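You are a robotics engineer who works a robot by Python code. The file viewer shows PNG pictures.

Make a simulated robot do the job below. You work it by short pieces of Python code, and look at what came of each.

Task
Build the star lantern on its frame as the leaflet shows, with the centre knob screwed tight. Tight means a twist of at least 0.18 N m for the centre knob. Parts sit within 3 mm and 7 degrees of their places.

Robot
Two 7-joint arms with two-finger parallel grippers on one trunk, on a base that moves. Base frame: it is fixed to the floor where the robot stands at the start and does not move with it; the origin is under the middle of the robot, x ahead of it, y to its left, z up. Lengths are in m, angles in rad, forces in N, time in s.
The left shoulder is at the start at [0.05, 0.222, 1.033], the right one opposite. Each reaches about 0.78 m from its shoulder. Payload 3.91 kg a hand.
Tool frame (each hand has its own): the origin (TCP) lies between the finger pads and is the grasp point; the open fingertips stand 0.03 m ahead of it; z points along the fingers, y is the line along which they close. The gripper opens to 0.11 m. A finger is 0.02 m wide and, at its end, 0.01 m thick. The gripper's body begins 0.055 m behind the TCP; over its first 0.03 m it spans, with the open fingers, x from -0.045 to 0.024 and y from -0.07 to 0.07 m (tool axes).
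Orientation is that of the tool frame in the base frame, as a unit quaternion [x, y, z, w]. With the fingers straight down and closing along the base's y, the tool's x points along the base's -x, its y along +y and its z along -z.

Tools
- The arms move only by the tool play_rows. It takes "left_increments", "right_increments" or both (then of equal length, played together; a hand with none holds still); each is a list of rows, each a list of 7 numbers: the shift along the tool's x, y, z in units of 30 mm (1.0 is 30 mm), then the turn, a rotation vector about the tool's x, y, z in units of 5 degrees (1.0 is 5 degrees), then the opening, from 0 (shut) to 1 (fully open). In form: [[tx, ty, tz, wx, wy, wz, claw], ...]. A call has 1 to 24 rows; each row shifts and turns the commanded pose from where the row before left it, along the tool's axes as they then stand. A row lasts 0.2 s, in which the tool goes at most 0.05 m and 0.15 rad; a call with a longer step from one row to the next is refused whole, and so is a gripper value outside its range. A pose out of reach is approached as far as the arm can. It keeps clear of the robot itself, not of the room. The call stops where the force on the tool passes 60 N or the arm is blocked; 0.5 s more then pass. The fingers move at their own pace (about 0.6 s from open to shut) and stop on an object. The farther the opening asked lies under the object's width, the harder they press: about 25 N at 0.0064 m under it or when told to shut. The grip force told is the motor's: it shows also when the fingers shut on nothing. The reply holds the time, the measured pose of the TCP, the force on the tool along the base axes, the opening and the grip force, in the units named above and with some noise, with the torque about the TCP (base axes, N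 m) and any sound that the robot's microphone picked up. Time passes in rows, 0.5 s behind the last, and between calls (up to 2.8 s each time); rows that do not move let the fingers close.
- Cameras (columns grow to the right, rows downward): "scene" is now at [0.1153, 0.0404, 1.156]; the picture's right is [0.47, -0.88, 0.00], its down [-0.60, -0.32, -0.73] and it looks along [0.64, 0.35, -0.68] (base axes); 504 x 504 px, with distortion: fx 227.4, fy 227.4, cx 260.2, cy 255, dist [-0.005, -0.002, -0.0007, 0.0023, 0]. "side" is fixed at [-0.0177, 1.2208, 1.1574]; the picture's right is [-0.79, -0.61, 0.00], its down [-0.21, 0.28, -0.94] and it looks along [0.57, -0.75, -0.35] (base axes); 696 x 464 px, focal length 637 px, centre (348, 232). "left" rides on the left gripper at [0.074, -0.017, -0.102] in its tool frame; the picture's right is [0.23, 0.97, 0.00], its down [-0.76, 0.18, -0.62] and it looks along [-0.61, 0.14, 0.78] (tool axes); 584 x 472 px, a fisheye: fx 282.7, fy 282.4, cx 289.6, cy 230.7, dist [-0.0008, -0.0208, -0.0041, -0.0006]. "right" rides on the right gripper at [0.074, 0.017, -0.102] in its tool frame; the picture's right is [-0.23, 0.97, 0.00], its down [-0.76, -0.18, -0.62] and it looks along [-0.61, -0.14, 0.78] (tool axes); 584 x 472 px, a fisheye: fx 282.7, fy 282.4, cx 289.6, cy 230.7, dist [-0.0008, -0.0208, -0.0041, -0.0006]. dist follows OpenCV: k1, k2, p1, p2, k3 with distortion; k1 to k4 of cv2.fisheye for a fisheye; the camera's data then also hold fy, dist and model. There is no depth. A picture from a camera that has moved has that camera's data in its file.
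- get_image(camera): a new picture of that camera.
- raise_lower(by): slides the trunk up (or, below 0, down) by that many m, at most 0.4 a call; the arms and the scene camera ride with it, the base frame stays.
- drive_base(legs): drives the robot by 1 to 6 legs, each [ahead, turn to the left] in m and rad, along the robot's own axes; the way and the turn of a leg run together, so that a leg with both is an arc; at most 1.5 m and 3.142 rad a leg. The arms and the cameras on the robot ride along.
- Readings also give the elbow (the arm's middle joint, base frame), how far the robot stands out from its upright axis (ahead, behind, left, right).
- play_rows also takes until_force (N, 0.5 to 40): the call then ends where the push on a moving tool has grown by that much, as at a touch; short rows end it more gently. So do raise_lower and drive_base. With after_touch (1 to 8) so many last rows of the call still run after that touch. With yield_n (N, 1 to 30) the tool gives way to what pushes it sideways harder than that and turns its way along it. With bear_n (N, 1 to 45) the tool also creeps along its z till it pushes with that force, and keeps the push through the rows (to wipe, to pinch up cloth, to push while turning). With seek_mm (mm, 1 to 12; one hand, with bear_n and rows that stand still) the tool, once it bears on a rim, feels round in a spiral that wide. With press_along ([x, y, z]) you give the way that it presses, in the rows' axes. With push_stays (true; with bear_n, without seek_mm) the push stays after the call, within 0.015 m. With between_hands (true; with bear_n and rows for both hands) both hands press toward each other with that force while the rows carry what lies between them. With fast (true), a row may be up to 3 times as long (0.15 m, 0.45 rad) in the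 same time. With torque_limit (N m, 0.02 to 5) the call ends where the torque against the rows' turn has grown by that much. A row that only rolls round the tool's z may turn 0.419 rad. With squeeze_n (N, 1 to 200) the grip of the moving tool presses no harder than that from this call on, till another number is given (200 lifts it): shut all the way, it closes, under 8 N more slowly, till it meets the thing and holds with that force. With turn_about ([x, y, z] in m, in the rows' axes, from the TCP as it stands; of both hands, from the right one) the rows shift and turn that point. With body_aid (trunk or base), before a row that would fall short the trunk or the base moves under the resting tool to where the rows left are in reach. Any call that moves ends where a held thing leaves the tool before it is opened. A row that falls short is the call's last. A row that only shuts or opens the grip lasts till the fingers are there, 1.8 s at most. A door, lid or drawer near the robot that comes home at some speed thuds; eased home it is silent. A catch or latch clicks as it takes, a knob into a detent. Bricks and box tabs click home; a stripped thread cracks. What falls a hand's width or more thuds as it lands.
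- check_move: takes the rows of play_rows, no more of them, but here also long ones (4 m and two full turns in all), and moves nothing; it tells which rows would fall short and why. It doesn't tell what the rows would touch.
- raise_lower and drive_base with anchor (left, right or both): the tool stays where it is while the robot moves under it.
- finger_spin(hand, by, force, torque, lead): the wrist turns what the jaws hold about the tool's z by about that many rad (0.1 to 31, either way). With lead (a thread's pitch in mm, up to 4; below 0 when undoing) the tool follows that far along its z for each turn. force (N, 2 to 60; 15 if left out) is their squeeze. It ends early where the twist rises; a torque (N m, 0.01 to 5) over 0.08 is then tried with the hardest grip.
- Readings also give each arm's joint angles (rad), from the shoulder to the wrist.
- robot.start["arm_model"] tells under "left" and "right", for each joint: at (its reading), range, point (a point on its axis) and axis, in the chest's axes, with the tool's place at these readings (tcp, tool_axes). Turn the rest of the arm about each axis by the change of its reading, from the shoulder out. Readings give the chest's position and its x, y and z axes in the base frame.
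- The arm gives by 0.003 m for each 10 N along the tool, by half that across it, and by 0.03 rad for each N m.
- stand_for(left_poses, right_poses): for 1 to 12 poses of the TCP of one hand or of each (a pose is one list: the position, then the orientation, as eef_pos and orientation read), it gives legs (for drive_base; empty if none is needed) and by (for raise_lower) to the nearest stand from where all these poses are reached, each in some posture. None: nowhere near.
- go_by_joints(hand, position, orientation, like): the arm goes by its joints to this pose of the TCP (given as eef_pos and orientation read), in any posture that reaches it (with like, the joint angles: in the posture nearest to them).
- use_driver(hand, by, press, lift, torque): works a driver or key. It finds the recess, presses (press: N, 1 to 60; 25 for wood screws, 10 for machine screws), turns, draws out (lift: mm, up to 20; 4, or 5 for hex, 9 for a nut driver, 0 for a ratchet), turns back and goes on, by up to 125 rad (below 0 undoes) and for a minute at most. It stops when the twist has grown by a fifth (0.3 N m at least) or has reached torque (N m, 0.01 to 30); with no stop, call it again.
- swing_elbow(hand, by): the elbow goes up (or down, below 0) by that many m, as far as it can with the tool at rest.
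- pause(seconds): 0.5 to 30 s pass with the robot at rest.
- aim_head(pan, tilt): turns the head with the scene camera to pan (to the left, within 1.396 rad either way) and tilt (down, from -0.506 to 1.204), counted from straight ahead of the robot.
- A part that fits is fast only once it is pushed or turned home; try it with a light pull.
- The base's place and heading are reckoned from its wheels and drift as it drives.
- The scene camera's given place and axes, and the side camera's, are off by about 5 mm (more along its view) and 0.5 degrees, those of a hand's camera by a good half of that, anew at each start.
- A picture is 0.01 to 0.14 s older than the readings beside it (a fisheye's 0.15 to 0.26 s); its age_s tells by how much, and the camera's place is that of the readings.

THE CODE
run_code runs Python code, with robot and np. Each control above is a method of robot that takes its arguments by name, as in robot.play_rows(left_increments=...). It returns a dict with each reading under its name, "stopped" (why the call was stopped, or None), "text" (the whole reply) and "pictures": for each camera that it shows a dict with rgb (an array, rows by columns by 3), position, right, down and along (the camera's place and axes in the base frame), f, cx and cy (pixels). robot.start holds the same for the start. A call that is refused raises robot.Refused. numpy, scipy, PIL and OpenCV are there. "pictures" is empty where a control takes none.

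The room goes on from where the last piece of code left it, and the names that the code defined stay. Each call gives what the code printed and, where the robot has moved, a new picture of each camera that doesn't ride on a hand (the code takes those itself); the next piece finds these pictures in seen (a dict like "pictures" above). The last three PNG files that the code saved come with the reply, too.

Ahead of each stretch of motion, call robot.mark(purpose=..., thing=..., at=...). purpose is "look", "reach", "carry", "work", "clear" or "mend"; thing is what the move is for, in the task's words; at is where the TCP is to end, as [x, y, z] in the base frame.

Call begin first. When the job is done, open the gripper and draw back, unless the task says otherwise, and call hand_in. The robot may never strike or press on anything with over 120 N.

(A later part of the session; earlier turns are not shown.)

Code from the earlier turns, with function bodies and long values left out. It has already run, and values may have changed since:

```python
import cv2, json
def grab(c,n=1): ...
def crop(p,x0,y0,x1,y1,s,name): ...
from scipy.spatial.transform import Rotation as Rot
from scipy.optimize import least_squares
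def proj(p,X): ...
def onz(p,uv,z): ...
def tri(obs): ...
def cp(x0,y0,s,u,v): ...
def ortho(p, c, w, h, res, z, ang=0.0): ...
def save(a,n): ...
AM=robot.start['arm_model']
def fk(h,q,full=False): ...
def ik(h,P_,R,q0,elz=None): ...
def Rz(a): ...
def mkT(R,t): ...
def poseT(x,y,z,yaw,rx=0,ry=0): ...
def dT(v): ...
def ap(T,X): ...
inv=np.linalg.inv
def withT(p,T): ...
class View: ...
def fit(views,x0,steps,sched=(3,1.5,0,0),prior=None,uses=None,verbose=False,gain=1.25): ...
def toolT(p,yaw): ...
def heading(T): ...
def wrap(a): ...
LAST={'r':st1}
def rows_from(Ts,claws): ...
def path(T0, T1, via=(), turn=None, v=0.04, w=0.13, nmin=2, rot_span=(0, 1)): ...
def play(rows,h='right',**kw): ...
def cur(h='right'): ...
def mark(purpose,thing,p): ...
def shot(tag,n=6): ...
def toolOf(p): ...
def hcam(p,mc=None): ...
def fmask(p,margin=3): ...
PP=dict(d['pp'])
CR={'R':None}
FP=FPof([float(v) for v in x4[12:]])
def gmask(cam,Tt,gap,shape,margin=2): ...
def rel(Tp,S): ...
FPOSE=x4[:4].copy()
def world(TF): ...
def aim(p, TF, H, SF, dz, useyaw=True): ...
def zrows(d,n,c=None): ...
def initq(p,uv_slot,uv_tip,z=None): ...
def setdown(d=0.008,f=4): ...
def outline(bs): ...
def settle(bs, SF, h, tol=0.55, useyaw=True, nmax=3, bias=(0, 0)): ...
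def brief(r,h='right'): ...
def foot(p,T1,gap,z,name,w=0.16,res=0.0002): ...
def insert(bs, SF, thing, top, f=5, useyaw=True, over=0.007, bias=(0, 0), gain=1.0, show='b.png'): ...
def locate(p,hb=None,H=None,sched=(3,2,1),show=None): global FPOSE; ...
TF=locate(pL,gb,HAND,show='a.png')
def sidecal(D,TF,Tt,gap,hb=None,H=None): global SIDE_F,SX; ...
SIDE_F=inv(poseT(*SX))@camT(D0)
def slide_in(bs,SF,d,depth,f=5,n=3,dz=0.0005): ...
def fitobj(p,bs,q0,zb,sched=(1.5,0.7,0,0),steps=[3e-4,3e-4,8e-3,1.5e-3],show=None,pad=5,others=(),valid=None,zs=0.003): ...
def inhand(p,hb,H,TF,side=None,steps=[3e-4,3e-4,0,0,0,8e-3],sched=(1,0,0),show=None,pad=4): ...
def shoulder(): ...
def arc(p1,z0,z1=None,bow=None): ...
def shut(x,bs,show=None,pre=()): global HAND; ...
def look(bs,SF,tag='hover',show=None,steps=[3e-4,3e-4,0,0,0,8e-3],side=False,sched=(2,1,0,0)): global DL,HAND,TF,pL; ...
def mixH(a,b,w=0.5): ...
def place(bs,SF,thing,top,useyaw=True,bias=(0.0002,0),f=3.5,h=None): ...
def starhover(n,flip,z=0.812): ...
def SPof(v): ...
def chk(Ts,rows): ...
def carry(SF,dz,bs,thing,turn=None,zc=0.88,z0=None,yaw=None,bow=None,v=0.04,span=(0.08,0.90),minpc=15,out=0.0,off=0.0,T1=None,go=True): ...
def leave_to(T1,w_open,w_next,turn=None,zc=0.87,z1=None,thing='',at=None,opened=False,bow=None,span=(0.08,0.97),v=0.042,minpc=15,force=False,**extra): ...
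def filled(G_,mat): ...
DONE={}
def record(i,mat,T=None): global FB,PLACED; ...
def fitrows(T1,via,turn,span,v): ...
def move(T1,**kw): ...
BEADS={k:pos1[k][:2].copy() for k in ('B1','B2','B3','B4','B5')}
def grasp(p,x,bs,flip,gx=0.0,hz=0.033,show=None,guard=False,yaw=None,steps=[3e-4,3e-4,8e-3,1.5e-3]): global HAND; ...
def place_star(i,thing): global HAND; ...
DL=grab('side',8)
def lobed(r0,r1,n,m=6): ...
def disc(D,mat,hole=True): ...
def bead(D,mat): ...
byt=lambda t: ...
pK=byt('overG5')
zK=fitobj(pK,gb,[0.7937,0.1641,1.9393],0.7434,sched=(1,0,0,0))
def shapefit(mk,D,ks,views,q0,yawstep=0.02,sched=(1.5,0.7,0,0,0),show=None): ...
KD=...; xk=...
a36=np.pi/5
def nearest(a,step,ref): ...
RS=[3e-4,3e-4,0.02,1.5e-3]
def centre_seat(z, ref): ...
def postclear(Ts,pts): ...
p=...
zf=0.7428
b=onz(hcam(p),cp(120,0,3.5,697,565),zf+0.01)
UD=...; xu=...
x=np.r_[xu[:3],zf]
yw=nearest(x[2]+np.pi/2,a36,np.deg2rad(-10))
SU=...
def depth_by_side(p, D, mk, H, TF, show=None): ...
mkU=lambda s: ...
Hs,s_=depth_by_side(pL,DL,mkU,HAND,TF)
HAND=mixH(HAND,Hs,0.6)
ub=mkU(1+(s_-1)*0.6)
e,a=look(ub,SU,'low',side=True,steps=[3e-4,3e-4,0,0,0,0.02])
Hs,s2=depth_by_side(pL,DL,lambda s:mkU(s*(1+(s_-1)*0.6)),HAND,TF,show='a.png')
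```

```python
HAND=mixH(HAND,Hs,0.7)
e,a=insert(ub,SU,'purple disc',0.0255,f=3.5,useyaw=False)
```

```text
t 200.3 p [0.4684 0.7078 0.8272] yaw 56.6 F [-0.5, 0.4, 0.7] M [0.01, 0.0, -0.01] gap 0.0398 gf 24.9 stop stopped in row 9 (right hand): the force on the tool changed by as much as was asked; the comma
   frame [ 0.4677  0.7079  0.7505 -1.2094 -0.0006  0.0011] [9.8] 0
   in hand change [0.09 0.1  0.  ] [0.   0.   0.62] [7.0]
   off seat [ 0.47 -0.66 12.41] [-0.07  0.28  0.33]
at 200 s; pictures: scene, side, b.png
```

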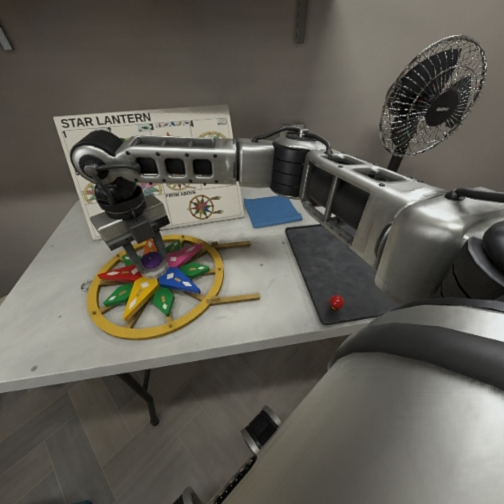

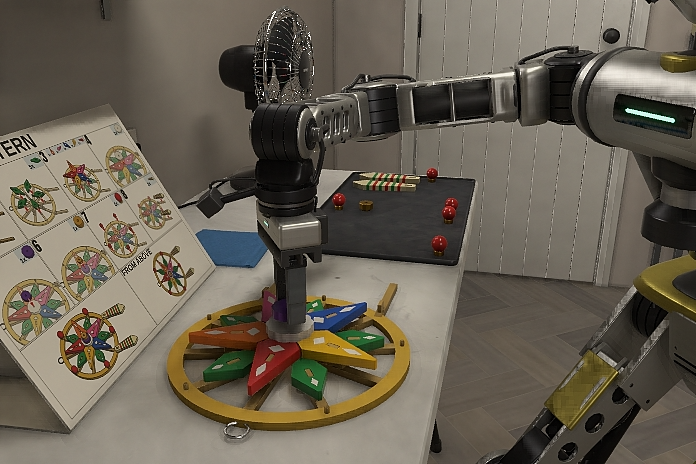

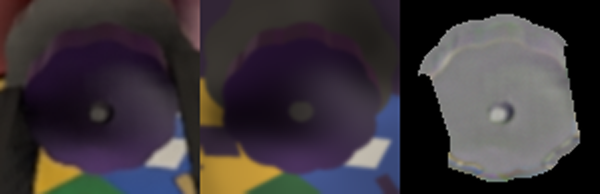

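```python
e,a=slide_in(ub,SU,(-0.0006,0.0010),0.018,f=5,n=2,dz=0.0004)
```

```text
t 202.2 p [0.4672 0.7108 0.8153] yaw 56.6 F [0.1, 0.0, 1.3] M [0.02, -0.01, -0.03] gap 0.0398 gf 24.6 stop stopped in row 7 (right hand): the force on the tool changed by as much as was asked; the comma
   frame [ 0.4681  0.7105  0.7499 -1.2116 -0.0003  0.0012] [9.9] 0
   in hand change [-0.08  0.26  0.  ] [ 0.    0.   -0.07] [9.7]
   off seat [-0.5   0.29  1.05] [-0.04  0.23  0.34]
at 202 s; pictures: scene, side, b.png
```

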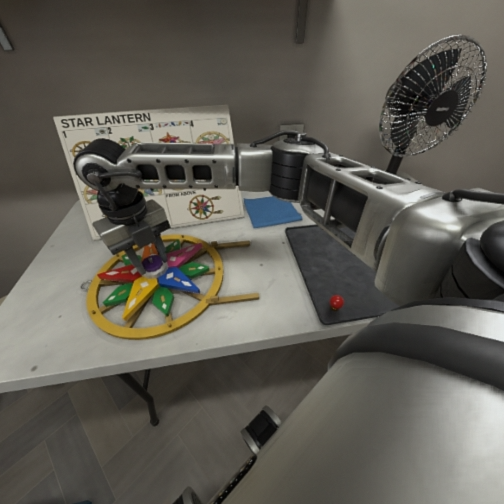

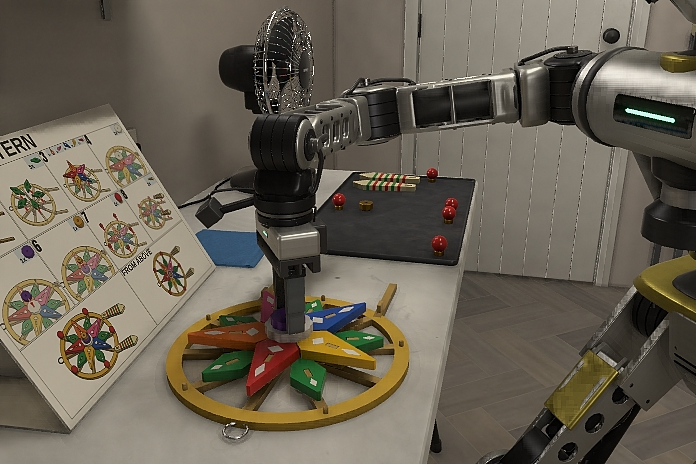

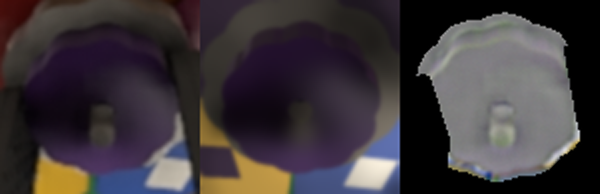

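```python
DONE['u']=(SU,disc(UD,'purple',hole=False),4); PLACED=list(DONE.values())
kb=disc(KD,'held'); q=PP['knob'].copy(); q[0]+=0.001
yw=nearest(q[2]+np.pi/10+np.pi/2,a36,np.deg2rad(58)); print(np.rad2deg(yw))
T1=toolT([q[0],q[1],0.822],yw)
if leave_to(T1,0.050,0.044,thing='centre knob',at=[q[0],q[1],0.78],zc=0.91,z1=0.89,v=0.042):
    p=shot('overKnob'); x=fitobj(p,kb,q,0.7428,sched=(5,3,1.5,0.7,0,0),steps=[3e-4,3e-4,0.03,0],show='b.png')
    yw=nearest(x[2]+np.pi/10+np.pi/2,a36,yw); print(np.rad2deg(yw))
    save(foot(p,toolT([x[0],x[1],0],yw),0.044,x[3]+0.014,None,w=0.14,res=0.0003),'a.png')
```

```text
57.21888189791724
   rows 20 0.13 {} post clearance 26.0 
t 202.7 p [0.4672 0.7108 0.8153] yaw 56.6 F [0.3, -0.4, 1.1] M [-0.02, -0.02, -0.03] gap 0.0497 gf 0.1 stop 
t 206.8 p [0.7098 0.1895 0.8185] yaw 57.1 F [0.2, 0.3, 0.0] M [0.02, -0.03, 0.0] gap 0.045 gf 0.1 stop 
   q [1.358, 1.951, -1.525, 1.67, -1.506, 1.41, -0.34]
   part [ 0.7093  0.1885 -1.3608  0.7428] [9.9]
66.03439765823232
at 207 s; pictures: scene, side, b.png, a.png
```

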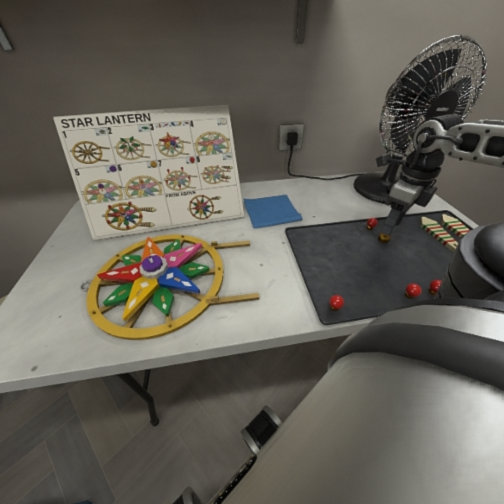

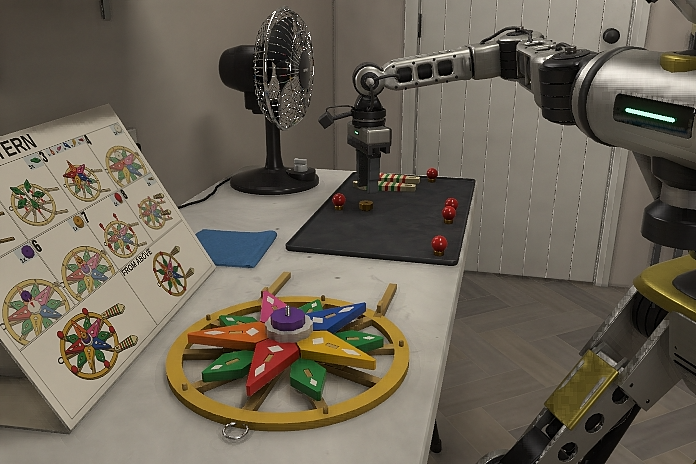

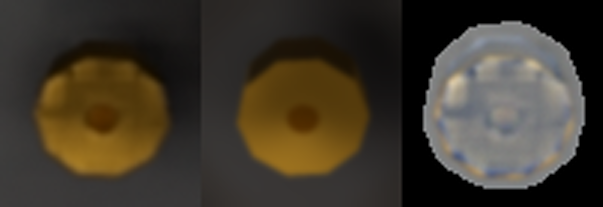

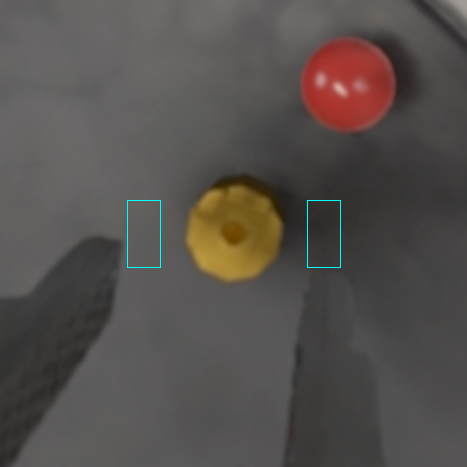

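```python
p16=grab('right',16); p16['rd']=p['rd']
i1=ortho(hcam(p16),x[:2],0.04,0.04,0.00008,x[3]+0.014,0); i2=ortho(hcam(pK),xk[:2],0.04,0.04,0.00008,zK[3]+0.014,0)
save((255*(np.hstack([i1,i2])/255.)**0.7).astype(np.uint8),'a.png')
for im in (i1,i2):
    g_=im[...,0].astype(np.float32)-im[...,2]; pol=cv2.warpPolar(cv2.GaussianBlur(g_,(0,0),2),(250,360),(249.5,249.5),250,cv2.WARP_POLAR_LINEAR+cv2.INTER_LINEAR)
    d=-np.diff(pol,axis=1)[:,150:205]; w=np.maximum(d,0)**4; r_=(w*np.arange(150,205)).sum(1)/w.sum(1)*0.08
    Fq=np.fft.rfft(r_)/180; print(r_.mean(),[(k,round(abs(Fq[k]),3),round(np.rad2deg(np.angle(Fq[k]))/k,1)) for k in range(6,15)])
```

```text
14.120555720727205 [(6, np.float64(0.036), np.float64(21.9)), (7, np.float64(0.055), np.float64(-14.4)), (8, np.float64(0.02), np.float64(-2.3)), (9, np.float64(0.012), np.float64(-6.2)), (10, np.float64(0.231), np.float64(3.9)), (11, np.float64(0.017), np.float64(-13.4)), (12, np.float64(0.01), np.float64(-11.5)), (13, np.float64(0.03), np.float64(-2.4)), (14, np.float64(0.022), np.float64(7.3))]
14.1306694738965 [(6, np.float64(0.071), np.float64(20.5)), (7, np.float64(0.043), np.float64(-17.2)), (8, np.float64(0.027), np.float64(-0.6)), (9, np.float64(0.02), np.float64(-17.3)), (10, np.float64(0.216), np.float64(3.6)), (11, np.float64(0.03), np.float64(-1.0)), (12, np.float64(0.012), np.float64(7.8)), (13, np.float64(0.015), np.float64(-5.8)), (14, np.float64(0.017), np.float64(-1.6))]
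at 207 s; pictures: a.png
```

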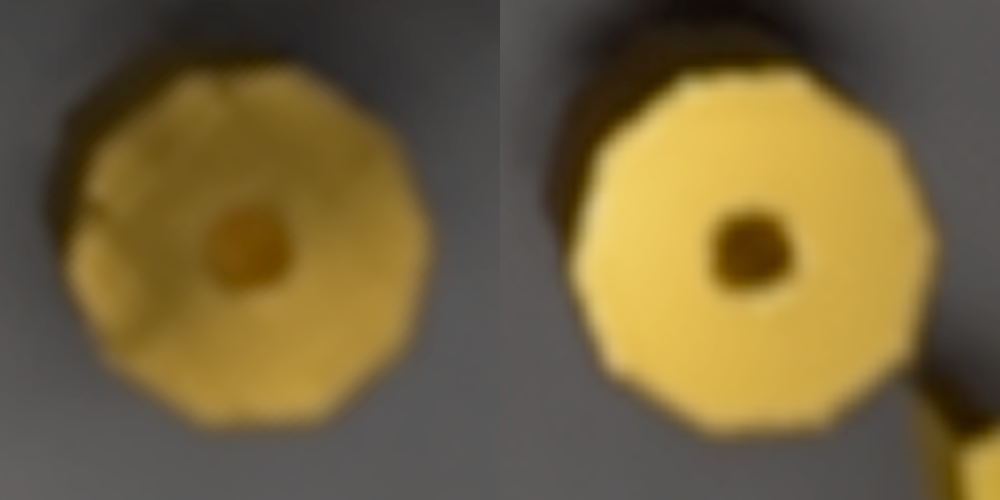

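```python
x=fitobj(p16,kb,np.r_[x[:2],np.deg2rad(-86.4)],0.7428,sched=(1,0,0),steps=[3e-4,3e-4,0,0]); yw=np.deg2rad(57.6)
BEADS['B4']=onz(hcam(p16),proj(hcam(p16),ap(toolT([x[0],x[1],x[3]+0.014],np.deg2rad(66.03)),[(233-84)*0.0003,(348-233)*0.0003,0])),0.7428+0.021)[:2]; print(BEADS['B4'])
if grasp(p16,x,kb,False,hz=0.0358,yaw=yw,steps=[3e-4,3e-4,0,1.5e-3],show='a.png') and abs(LAST['r']['right_finger_gap']-0.026)<0.003:
    Tp=toolT([0,0,0],np.deg2rad(133))@HAND; SK=poseT(0,0,0.0445,wrap(heading(Tp)-FPOSE[3]))
    if carry(SK,0.025,kb,'centre knob',zc=0.92,z0=0.90,span=(0.09,0.85),v=0.042,minpc=12):
        look(kb,SK,show='b.png',side=True,steps=[3e-4,3e-4,0,0,0,0])
        mkK=lambda s: disc({**KD,'r0':KD['r0']*s},'held')
        Hs,s_=depth_by_side(pL,DL,mkK,HAND,TF,show='c.png'); print(rel(toolOf(pL)@Hs,TF@SK))
```

```text
part [ 0.7094  0.1884 -1.508   0.7428] [9.0]
[0.7594 0.2164]
t 208.7 p [0.7102 0.1909 0.7806] yaw 57.6 F [-0.4, 0.2, -0.2] M [-0.02, 0.0, -0.02] gap 0.0275 gf 25.1 stop 
   part [ 0.7103  0.1891 -1.5068  0.7486] [5.3]
   in hand [ 2.49  0.01 34.18] 144.0
   rows 21 0.13 {} post clearance 17.2 
t 213.0 p [0.4703 0.7106 0.8516] yaw 133.1 F [1.3, 0.1, 0.8] M [-0.01, 0.01, -0.03] gap 0.0275 gf 24.9 stop 
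   q [1.487, 0.431, -1.415, 1.4, -1.665, 1.672, -0.424]
   frame [ 0.47    0.7099  0.7492 -1.2107 -0.0011  0.0005] [12.1] 0
   in hand change [ 0.13 -0.31  0.  ] [0. 0. 0.] [10.8]
   off seat [ 0.17  1.68 25.26] [0.13 0.03 0.09]
   side: frame at [ 0.4539  0.7228  0.7535 -1.1861] [23.1]
   in hand change [ 0.4  -0.5  -0.94] [0. 0. 0.] [9.8, 23.8]
   with side [ 0.58  1.19 24.32] [0.13 0.03 0.09]
   depth by side -0.27 scale 1.0021 [23.8]
(array([ 0.28,  1.56, 24.99]), array([0.13, 0.03, 0.09]))
at 213 s; pictures: scene, side, a.png, b.png, c.png
```

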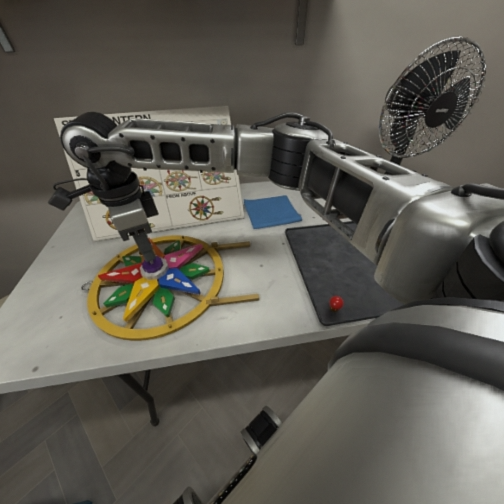

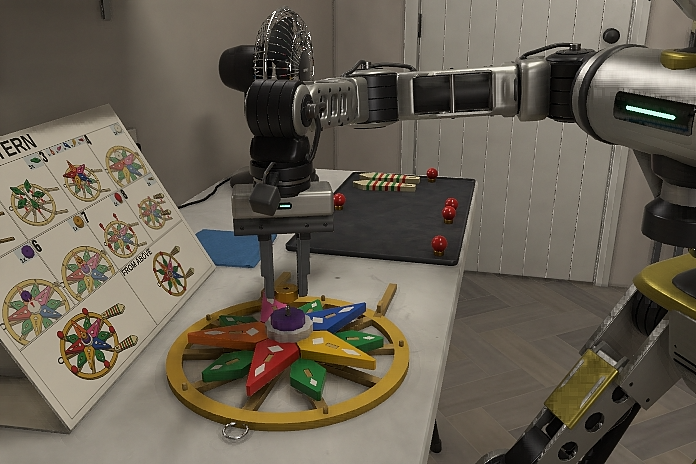

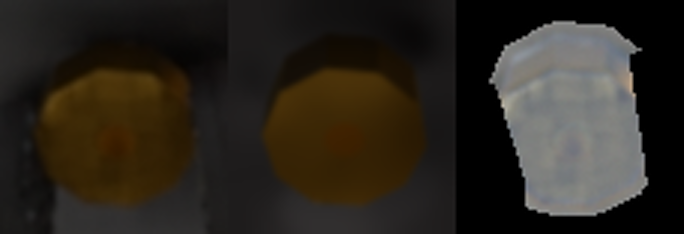

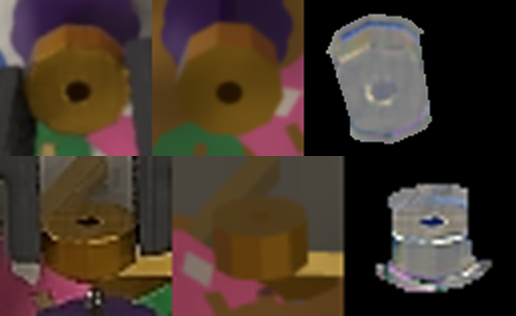

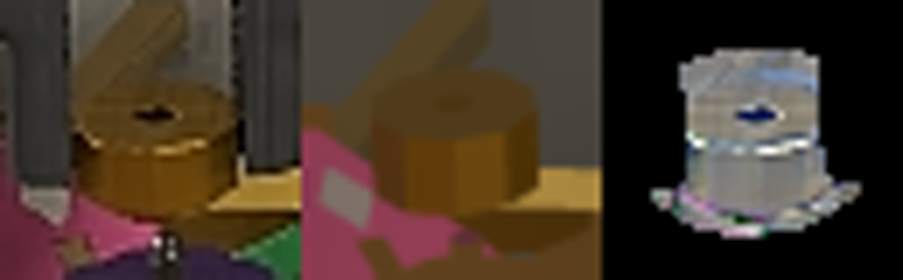

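```python
def darkspot(pic,uv0,r):
    g_=pic['rgb'].astype(float).sum(2); u0,v0=uv0
    for it in range(6):
        ys,xs=np.mgrid[int(v0)-r-1:int(v0)+r+3,int(u0)-r-1:int(u0)+r+3]; w=np.clip(r+0.5-np.hypot(xs-u0,ys-v0),0,1); a=g_[ys,xs]
        ref=np.percentile(a[w>0.5],70); k=w*np.maximum(ref-a-0.15*(ref-a[w>0.5].min()),0); u0,v0=(k*xs).sum()/k.sum(),(k*ys).sum()/k.sum()
    return np.array([u0,v0])
def knobtop(p,D,H,TF,show=None):
    cam=hcam(p); dc=withT(D,TF@SIDE_F); X=ap(toolOf(p)@H,[0,0,KD['t']])
    a=darkspot(p,proj(cam,X),9); b=darkspot(D,proj(dc,X)+[0,knobtop.dv],3); Xt,res=tri([(cam,a),(dc,b)])
    print('   knob top in frame axes',(ap(inv(TF),Xt)*1000).round(2),'in hand',(ap(inv(toolOf(p)),Xt)*1000).round(2),res)
    if show:
        ims=[]
        for pic,uv,R_,sc in ((p,a,35,8),(D,b,20,14)):
            x0,y0=int(uv[0])-R_,int(uv[1])-R_+(0 if pic is p else 8); im=crop(pic,x0,y0,x0+2*R_,y0+2*R_,sc,None); im=(255*(im/255.)**0.65).astype(np.uint8)
            cv2.circle(im,tuple(np.round((uv-[x0,y0]+0.5)*sc-0.5).astype(int)),2,(0,255,255),-1)
            if pic is D: cv2.circle(im,tuple(np.round((proj(dc,ap(TF,[0,0,FP['poh']]))-[x0,y0]+0.5)*sc-0.5).astype(int)),2,(255,0,0),-1)
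            ims.append(im)
        save(np.hstack(ims),show)
    return Xt
knobtop.dv=1.5
DL=grab('side',16); Xt=knobtop(pL,DL,HAND,TF,'a.png')
```

```text
knob top in frame axes [ 0.38  1.31 80.62] in hand [ 0.54 -0.55 23.31] [array([-0.3,  0.1]), array([-0.1,  0. ])]
at 213 s; pictures: a.png
```

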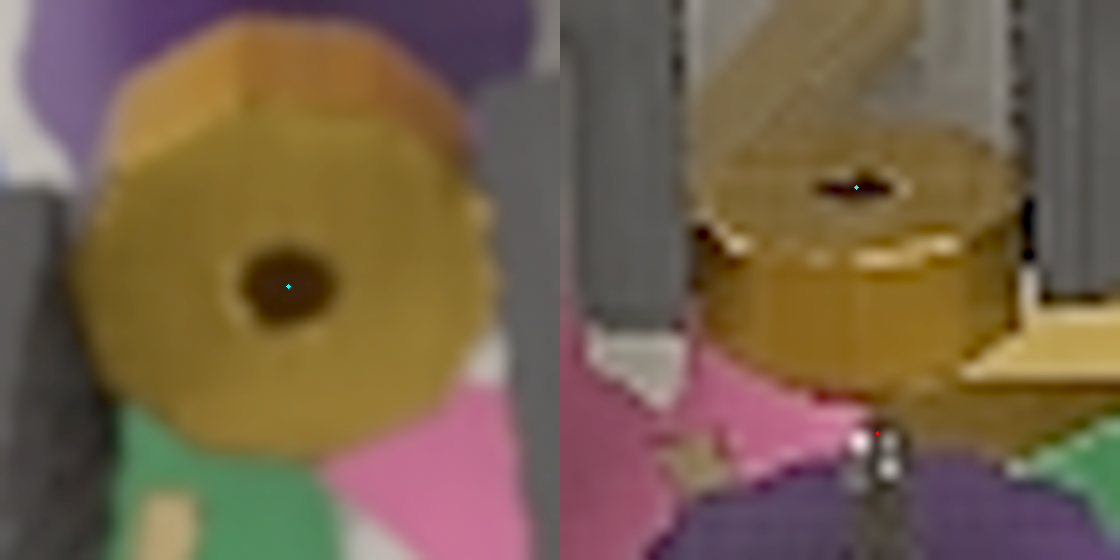

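```python
KD['t']=0.013; kb=disc(KD,'held'); HAND[:3,3]=[0.0004,-0.00055,0.0366]; knobtop.dv=0
def klook(show=None):
    global pL,TF,DL
    pL=shot('knob'); TF=locate(pL,kb,HAND); DL=grab('side',12); sidecal(DL,TF,toolOf(pL),0.0275,kb,HAND)
    X=ap(inv(TF),ap(toolOf(pL)@HAND,[0,0,0]))*1000; print('   knob underside in frame axes',X.round(2)); knobtop(pL,DL,HAND,TF,show); return X
move(aim(pL,TF,HAND,SK,0.0135+0.0035,useyaw=False),pk=dict(v=0.004),hold=1); X=klook('a.png')
```

```text
t 214.2 p [0.4691 0.7118 0.8467] yaw 133.1 F [-0.3, -0.2, -0.5] M [0.0, 0.01, -0.01] gap 0.0275 gf 24.9 stop 
   frame [ 0.4705  0.7084  0.7495 -1.2105 -0.0015  0.0012] [12.3] 0
   side: frame at [ 0.4539  0.7228  0.7535 -1.1861] [22.9]
   knob underside in frame axes [-1.07  0.48 62.18]
   knob top in frame axes [-1.34  0.38 75.77] in hand [ 0.73 -0.53 23.02] [array([-0.2,  0.1]), array([-0.1,  0. ])]
at 214 s; pictures: scene, side, a.png
```

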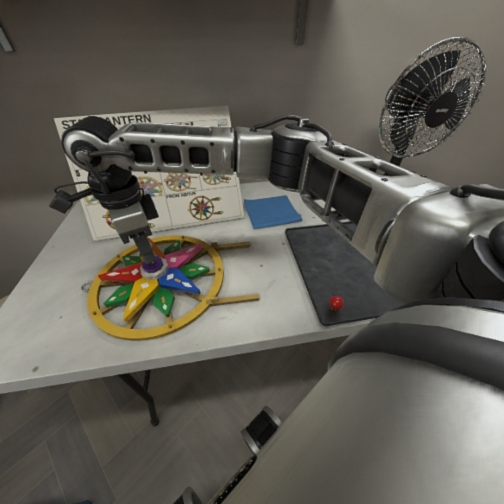

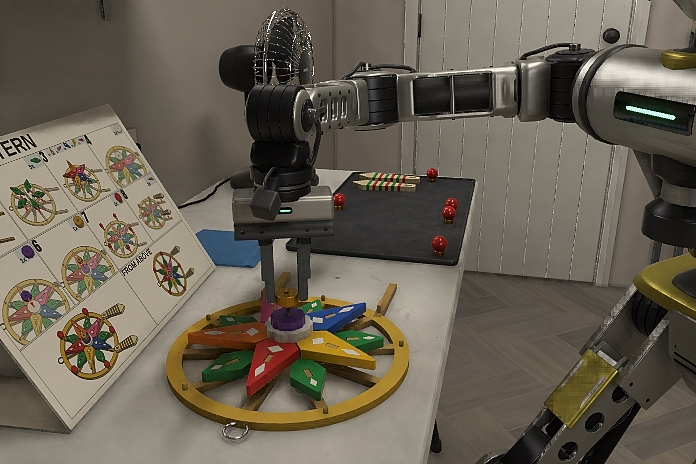

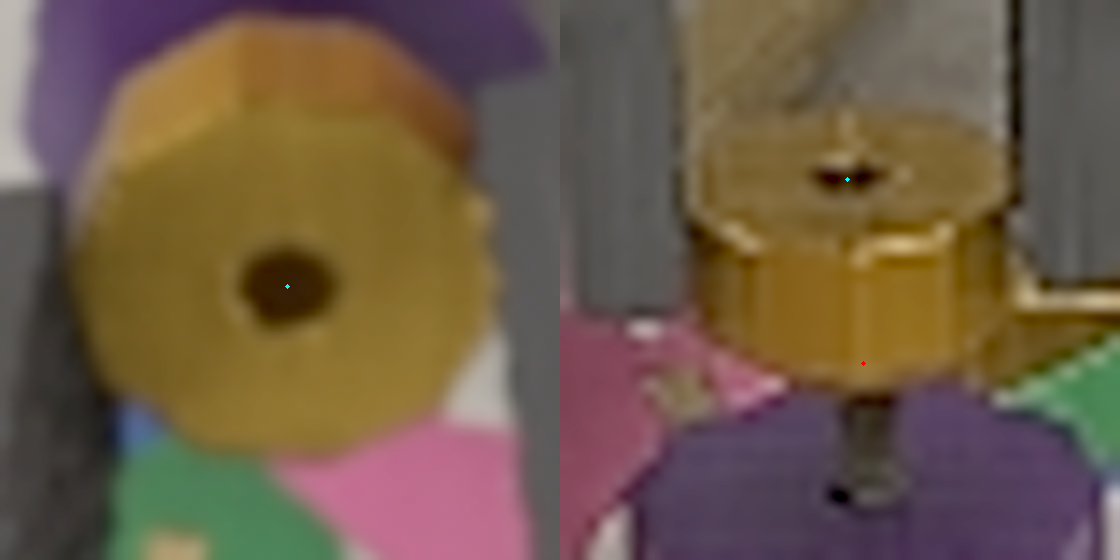

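```python
HAND[:3,3]=[0.0005,-0.00055,0.0365]
T1=aim(pL,TF,HAND,SK,0.0135+0.0012,useyaw=False); mark('work','centre knob',T1[:3,3]-[0,0,0.004])
r=move(T1,pk=dict(v=0.004,nmin=1),tail=zrows(0.014,5),until_force=3.5); CR['R']=T1[:3,:3].copy(); X=klook('a.png')
```

```text
t 216.3 p [0.4687 0.7102 0.8371] yaw 133.0 F [-1.0, -0.8, 0.4] M [0.03, -0.01, 0.0] gap 0.0275 gf 24.7 stop stopped in row 8 (right hand): the force on the tool changed by as much as was asked; the comma
   frame [ 0.4691  0.7093  0.7496 -1.2104 -0.0024  0.001 ] [12.4] 0
   side: frame at [ 0.4522  0.7229  0.7535 -1.1855] [22.9]
   knob underside in frame axes [ 0.68 -0.07 51.5 ]
   knob top in frame axes [ 0.26 -0.05 65.34] in hand [ 0.92 -0.36 22.66] [array([ 0., -0.]), array([ 0., -0.])]
at 216 s; pictures: scene, side, a.png
```

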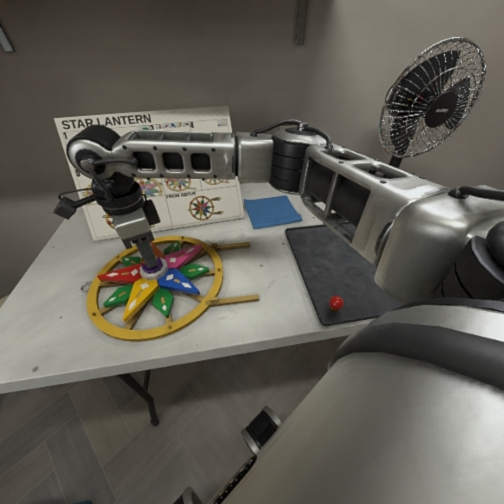

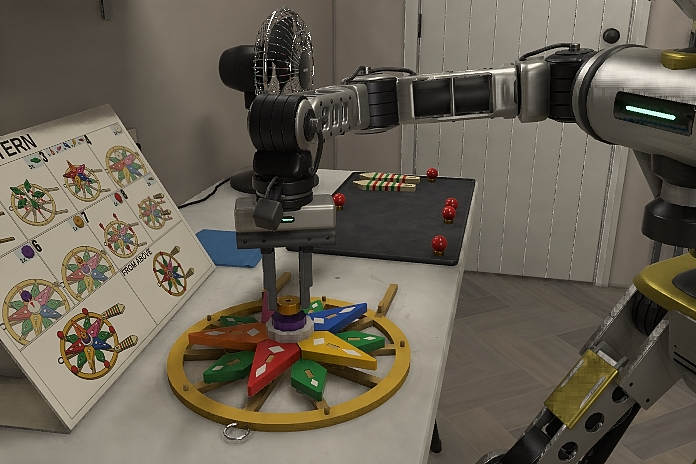

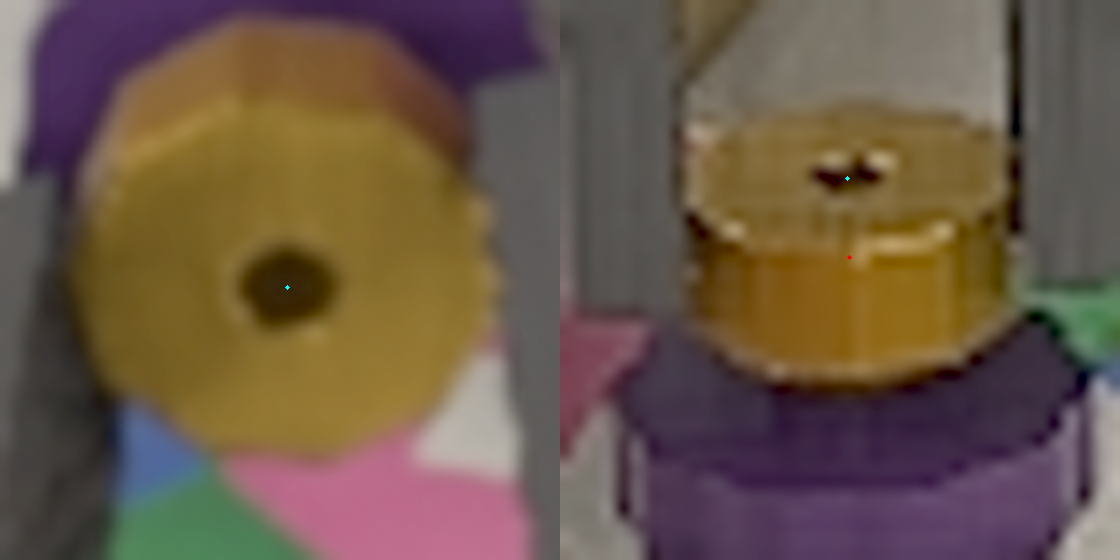

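```python
ang=FPOSE[3]+np.deg2rad(269); dr=np.array([np.cos(ang),np.sin(ang),0]); rimp=np.r_[FPOSE[:2],FPOSE[2]]+0.1377*dr
tl=np.deg2rad(30); zl=-dr*np.sin(tl)+np.array([0,0,-np.cos(tl)]); xl=dr*np.cos(tl)+np.array([0,0,-np.sin(tl)]); RL=np.stack([xl,np.cross(zl,xl),zl],1)
TLc=mkT(RL,rimp-0.03*zl-0.009*xl); TLh=mkT(RL,TLc[:3,3]+[0,0,0.022]); TL0=cur('left')
Ts=path(TL0,TLh,via=[[0.12,0.72,1.02],TLh[:3,3]+[-0.03,0,0.13]],v=0.04); n=len(Ts)-1
rowsL=rows_from(Ts,np.clip(np.linspace(1,-0.4,n),0,1))+[[0,0,0,0,0,0,0]]
t=robot.check_move(left_increments=rowsL)['text']; print(n,TLc[:3,3],t)
if 'every row is in reach' in t:
    mark('reach','frame',TLc[:3,3]); r=play(rowsL,h='left'); brief(r); print(TLh[:3,3],r['left_elbow'])
    pl=grab('left',4); crop(pl,100,0,480,300,2.5,'a.png'); Dn=grab('side',4); crop(Dn,260,220,480,420,4,'b.png')
```

```text
15 [0.3326 0.6606 0.7801] left hand would fall short: row 11, 12, 13, 14 (row 11: joint 1, 2 at its end (1 is at the shoulder); short by 0.033 m and 0.052 rad; another posture of the arm reaches the last pose; with body_aid the robot looks for a place from which the rows are in reach)
at 216 s; pictures: scene, side
```

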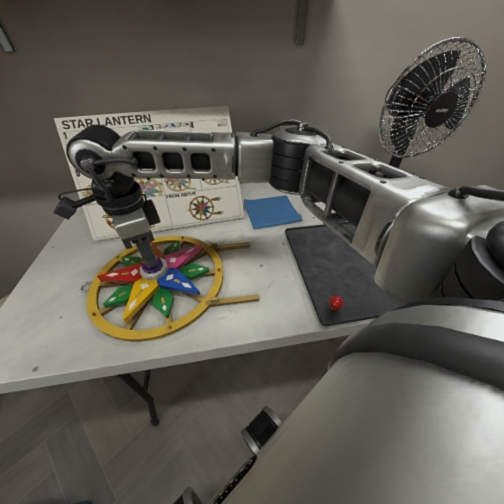

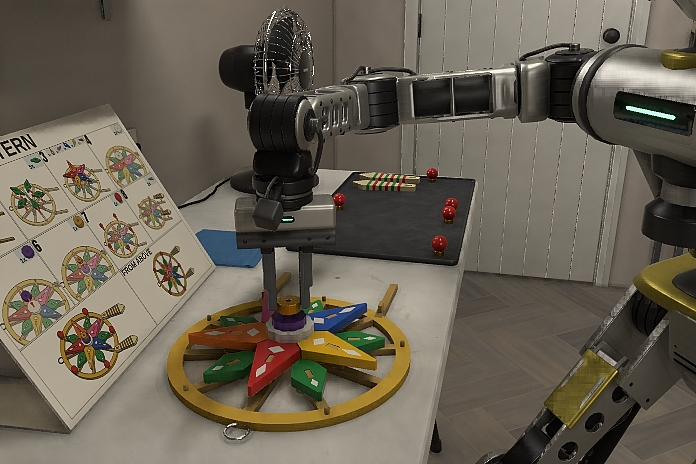

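```python
def lpose(adeg,tdeg,az=None):
    ang=FPOSE[3]+np.deg2rad(adeg); dr=np.array([np.cos(ang),np.sin(ang),0]); rimp=FPOSE[:3]+0.1377*dr
    if az is not None: dr=Rz(np.deg2rad(az))@dr
    tl=np.deg2rad(tdeg); zl=-dr*np.sin(tl)+np.array([0,0,-np.cos(tl)]); xl=dr*np.cos(tl)+np.array([0,0,-np.sin(tl)])
    return mkT(np.stack([xl,np.cross(zl,xl),zl],1),rimp-0.03*zl-0.009*xl)
ch=mkT(np.array(LAST['r']['chest axes']).T,LAST['r']['chest position']); q0=np.array(LAST['r']['left_joint angles'])
for adeg,tdeg,az in [(269,30,0),(269,25,-25),(250,30,0),(234,30,0),(234,25,0),(234,25,-20),(234,35,20)]:
    Tc=lpose(adeg,tdeg,az); Th=mkT(Tc[:3,:3],Tc[:3,3]+[0,0,0.022]); out=[]
    for via in ([[0.12,0.76,1.02],Th[:3,3]+[-0.03,0,0.13]],[[0.20,0.80,1.05],Th[:3,3]+[0,0.02,0.2]]):
        Ts=path(TL0,Th,via=via,v=0.04)+[mkT(Tc[:3,:3],Tc[:3,3]-[0,0,0.008])]; out.append(robot.check_move(left_increments=rows_from(Ts,[0]*24))['text'][:110])
    Tq=inv(ch)@Th; qs,e,el=ik('left',Tq[:3,3],Tq[:3,:3],q0); print(adeg,tdeg,az,out,qs.round(2),round(e,4),el.round(2))
```

```text
269 30 0 ['left hand would fall short: row 11, 12, 13, 14, 16 (row 11: joint 1, 2 at its end (1 is at the shoulder); shor', 'left hand would fall short: row 11, 12, 13, 16, 17 (row 11: joint 1, 2 at its end (1 is at the shoulder); shor'] [-1.15  2.57  0.95  2.26  1.01 -0.65  1.33] 0.066 [0.29 0.37 0.09]
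269 25 -25 ['left hand would fall short: row 11, 12, 13, 14, 16 (row 11: joint 1, 2 at its end (1 is at the shoulder); shor', 'left hand would fall short: row 11, 12, 13, 16, 17 (row 11: joint 1, 2 at its end (1 is at the shoulder); shor'] [-1.15  2.57  0.95  2.17  1.36 -0.54  0.63] 0.0602 [0.29 0.37 0.09]
250 30 0 ['left hand would fall short: row 12, 13, 14, 16 (row 12: joint 1, 2 at its end (1 is at the shoulder); short by', 'left hand would fall short: row 12, 13, 14, 16, 17 (row 12: joint 1, 2 at its end (1 is at the shoulder); shor'] [-1.15  2.57  0.89  2.11  1.24 -0.5   0.77] 0.038 [0.29 0.37 0.09]
234 30 0 ['left hand would fall short: row 13, 14, 15, 16 (row 13: joint 1, 2 at its end (1 is at the shoulder); short by', 'left hand would fall short: row 13, 14, 15, 17 (row 13: joint 1, 2 at its end (1 is at the shoulder); short by'] [-1.15  2.57  0.85  1.94  1.77 -0.42 -0.04] 0.0323 [0.29 0.37 0.09]
234 25 0 ['left hand would fall short: row 12, 13, 14, 16 (row 12: joint 1, 2 at its end (1 is at the shoulder); short by', 'left hand would fall short: row 12, 13, 14, 16, 17 (row 12: joint 1, 2 at its end (1 is at the shoulder); shor'] [-1.15  2.57  0.88  1.93  1.77 -0.51 -0.02] 0.0394 [0.29 0.37 0.09]
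234 25 -20 ['left hand would fall short: row 12, 13, 14, 15, 16 (row 12: joint 1, 2 at its end (1 is at the shoulder); shor', 'left hand would fall short: row 12, 13, 14, 16, 17 (row 12: joint 1, 2 at its end (1 is at the shoulder); shor'] [-1.15  2.57  0.87  1.87  2.09 -0.56 -0.64] 0.0441 [0.29 0.37 0.09]
234 35 20 ['left hand would fall short: row 13, 14, 15, 16 (row 13: joint 1, 2 at its end (1 is at the shoulder); short by', 'left hand would fall short: row 13, 14, 15, 17 (row 13: joint 1, 2 at its end (1 is at the shoulder); short by'] [-1.15  2.57  0.83  2.05  1.11 -0.43  0.9 ] 0.029 [0.29 0.37 0.09]
at 216 s; pictures: scene, side
```

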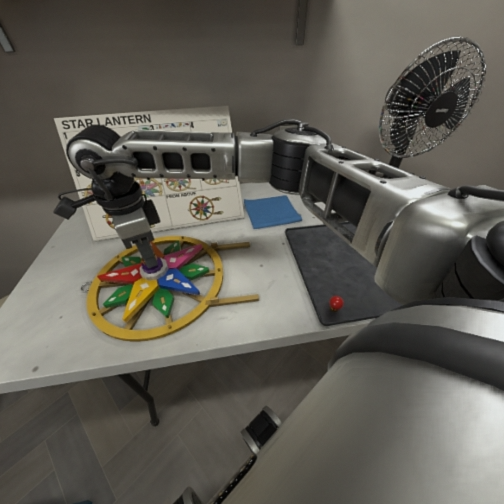

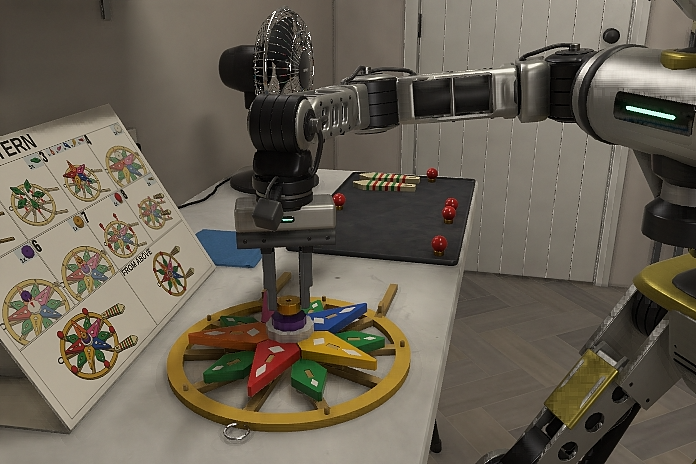

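```python
TLc=lpose(269,30); TLh=mkT(TLc[:3,:3],TLc[:3,3]+TLc[:3,2]*-0.04+[0,0,0.045]); Tq=inv(ch)@TLh; rg=np.array(AM['left']['range']); rng=np.random.default_rng(0); sols=[]
def ik2(T,qs,qref):
    def f(q):
        p_,r_=fk('left',q); return np.concatenate([(p_-T[:3,3])*100,Rot.from_matrix(r_@T[:3,:3].T).as_rotvec()*20,(q-qref)*0.02])
    s=least_squares(f,np.clip(qs,rg[:,0]+0.21,rg[:,1]-0.21),bounds=(rg[:,0]+0.2,rg[:,1]-0.2)); return s.x,np.linalg.norm(s.fun[:6])
for i in range(25):
    qs,e=ik2(Tq,q0+rng.normal(0,1.2,7),q0)
    if e<0.05 and not any(np.abs(qs-s).max()<0.2 for s in sols): sols.append(qs)
sols.sort(key=lambda s:np.linalg.norm(s-q0))
for s in sols[:4]:
    print(s.round(2),'dist',np.linalg.norm(s-q0).round(2))
    for t in np.linspace(0,1,6):
        p_,r_,pts,_=fk('left',q0+(s-q0)*t,True); print('    tcp',ap(ch,p_).round(3),'z',(ch[:3,:3]@r_[:,2]).round(2),'elbow',ap(ch,pts[3]).round(2))
```

```text
[ 1.03  0.32 -1.12  2.2   0.8  -1.77  0.92] dist 2.65
    tcp [-0.075  0.78   1.06 ] z [ 0.  0. -1.] elbow [-0.31  0.63  1.18]
    tcp [-0.056  0.821  0.978] z [ 0.07 -0.04 -1.  ] elbow [-0.31  0.69  1.09]
    tcp [0.011 0.833 0.902] z [ 0.11 -0.04 -0.99] elbow [-0.27  0.75  1.  ]
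    tcp [0.111 0.812 0.852] z [ 0.16  0.01 -0.99] elbow [-0.19  0.79  0.94]
    tcp [0.22  0.752 0.839] z [ 0.27  0.09 -0.96] elbow [-0.09  0.8   0.9 ]
    tcp [0.314 0.654 0.86 ] z [ 0.47  0.17 -0.87] elbow [0.02 0.78 0.89]
at 216 s; pictures: none, as the robot has not moved
```

```python
mark('reach','frame',TLc[:3,3])
r=robot.go_by_joints(hand='left',position=[float(v) for v in TLh[:3,3]],orientation=[float(v) for v in Rot.from_matrix(TLh[:3,:3]).as_quat()],like=[float(v) for v in sols[0]]); LAST['r']=r; brief(r,'left'); brief(r); print(r['left_joint angles'],r['left_elbow'],TLh[:3,3])
Th2=mkT(TLc[:3,:3],TLc[:3,3]+[0,0,0.016]); Ts=path(mkT(TLh[:3,:3],cur('left')[:3,3]),Th2,via=[TLc[:3,3]+[0,0,0.05]],v=0.016); n=len(Ts)-1
rowsL=rows_from(Ts,np.clip(np.linspace(0.6,-0.8,n),0,1))+[[0,0,0,0,0,0,0]]; t=robot.check_move(left_increments=rowsL)['text']; print(n,t)
if 'every row is in reach' in t and not r['stopped']:
    r=play(rowsL,h='left'); brief(r); print(Th2[:3,3])
pl=grab('left',4); crop(pl,100,0,480,300,2.2,'a.png'); Dn=grab('side',4); crop(Dn,260,220,480,420,4,'b.png')
```

```text
t 220.1 p [0.3141 0.6537 0.8588] yaw -160.5 F [-0.1, 0.2, 0.8] M [-0.02, 0.0, -0.05] gap 0.1097 gf 0.0 stop 
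t 220.1 p [0.4699 0.7112 0.8366] yaw 133.0 F [-0.2, -0.2, 0.1] M [-0.05, -0.03, 0.0] gap 0.0275 gf 25.2 stop 
[1.051, 0.326, -1.134, 2.194, 0.819, -1.761, 0.934] [0.0226, 0.7837, 0.8966] [0.3138 0.6539 0.8598]
6 every row is in reach
t 221.6 p [0.3309 0.6609 0.7969] yaw -160.4 F [-0.2, -0.2, 0.6] M [-0.01, 0.01, -0.02] gap 0.0 gf 12.6 stop 
t 221.6 p [0.4699 0.7112 0.8366] yaw 133.0 F [0.5, 0.8, 0.3] M [0.03, 0.01, -0.01] gap 0.0275 gf 25.3 stop 
[0.3326 0.6606 0.7961]
at 222 s; pictures: scene, side, a.png, b.png
```

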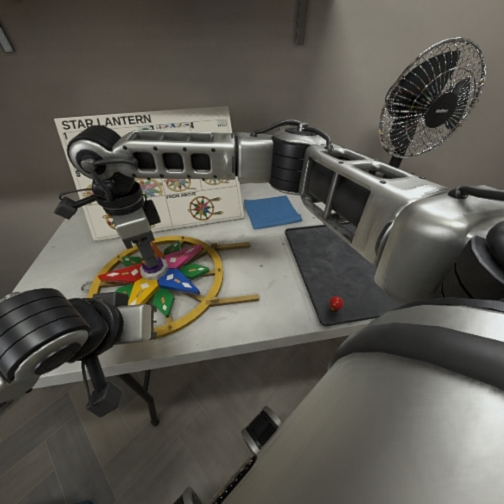

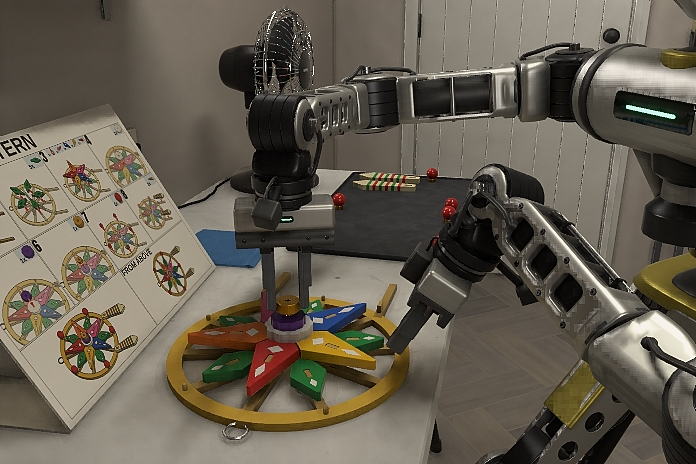

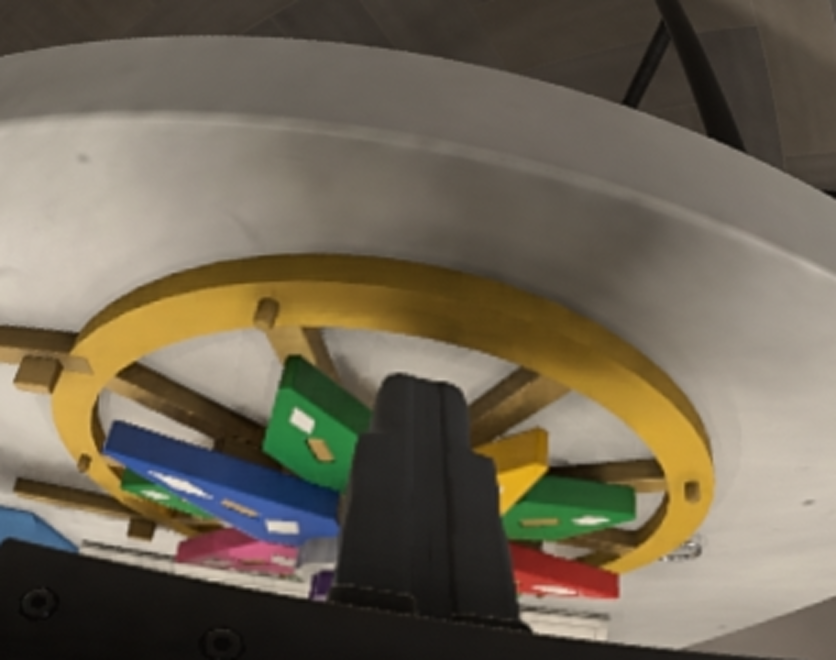

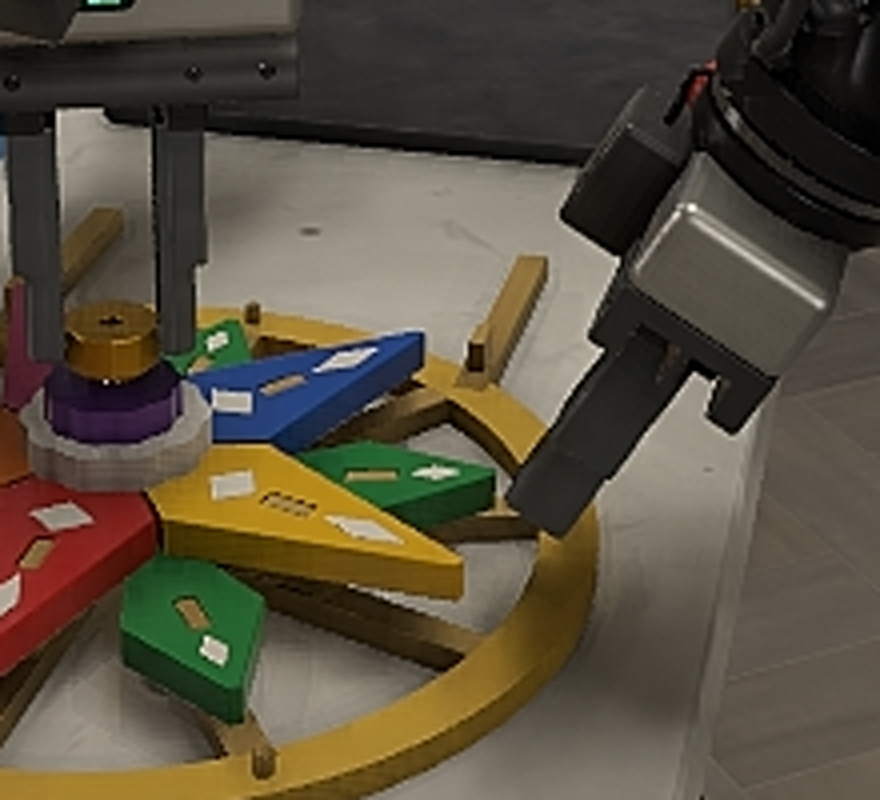

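```python
dn=TLc[:3,:3].T@np.array([0,0,-1.]); mark('work','frame',TLc[:3,3])
r=play([[float(v) for v in dn*0.004/0.03]+[0,0,0,0]]*7,h='left',until_force=3)
if r['stopped']:
    r=play([[0,0,0,0,0,0,0]]*5,h='left',bear_n=7,press_along=[float(v) for v in dn],push_stays=True); brief(r)
Dn=grab('side',4); crop(Dn,260,220,480,420,3,'b.png')
```

```text
t 223.3 p [0.3308 0.662  0.7803] yaw -160.3 F [-0.2, -0.2, 0.7] M [0.0, 0.03, 0.01] gap 0.0 gf 12.8 stop stopped in row 6 (left hand): the force on the tool changed by as much as was asked; the comman
t 224.4 p [0.3308 0.6619 0.7802] yaw -160.4 F [-0.9, 0.6, 5.5] M [0.0, 0.04, -0.02] gap 0.0 gf 13.5 stop 
t 224.4 p [0.4699 0.7112 0.8366] yaw 133.0 F [0.4, 1.0, -0.2] M [0.01, -0.02, -0.01] gap 0.0275 gf 25.6 stop
at 224 s; pictures: scene, side, b.png
```

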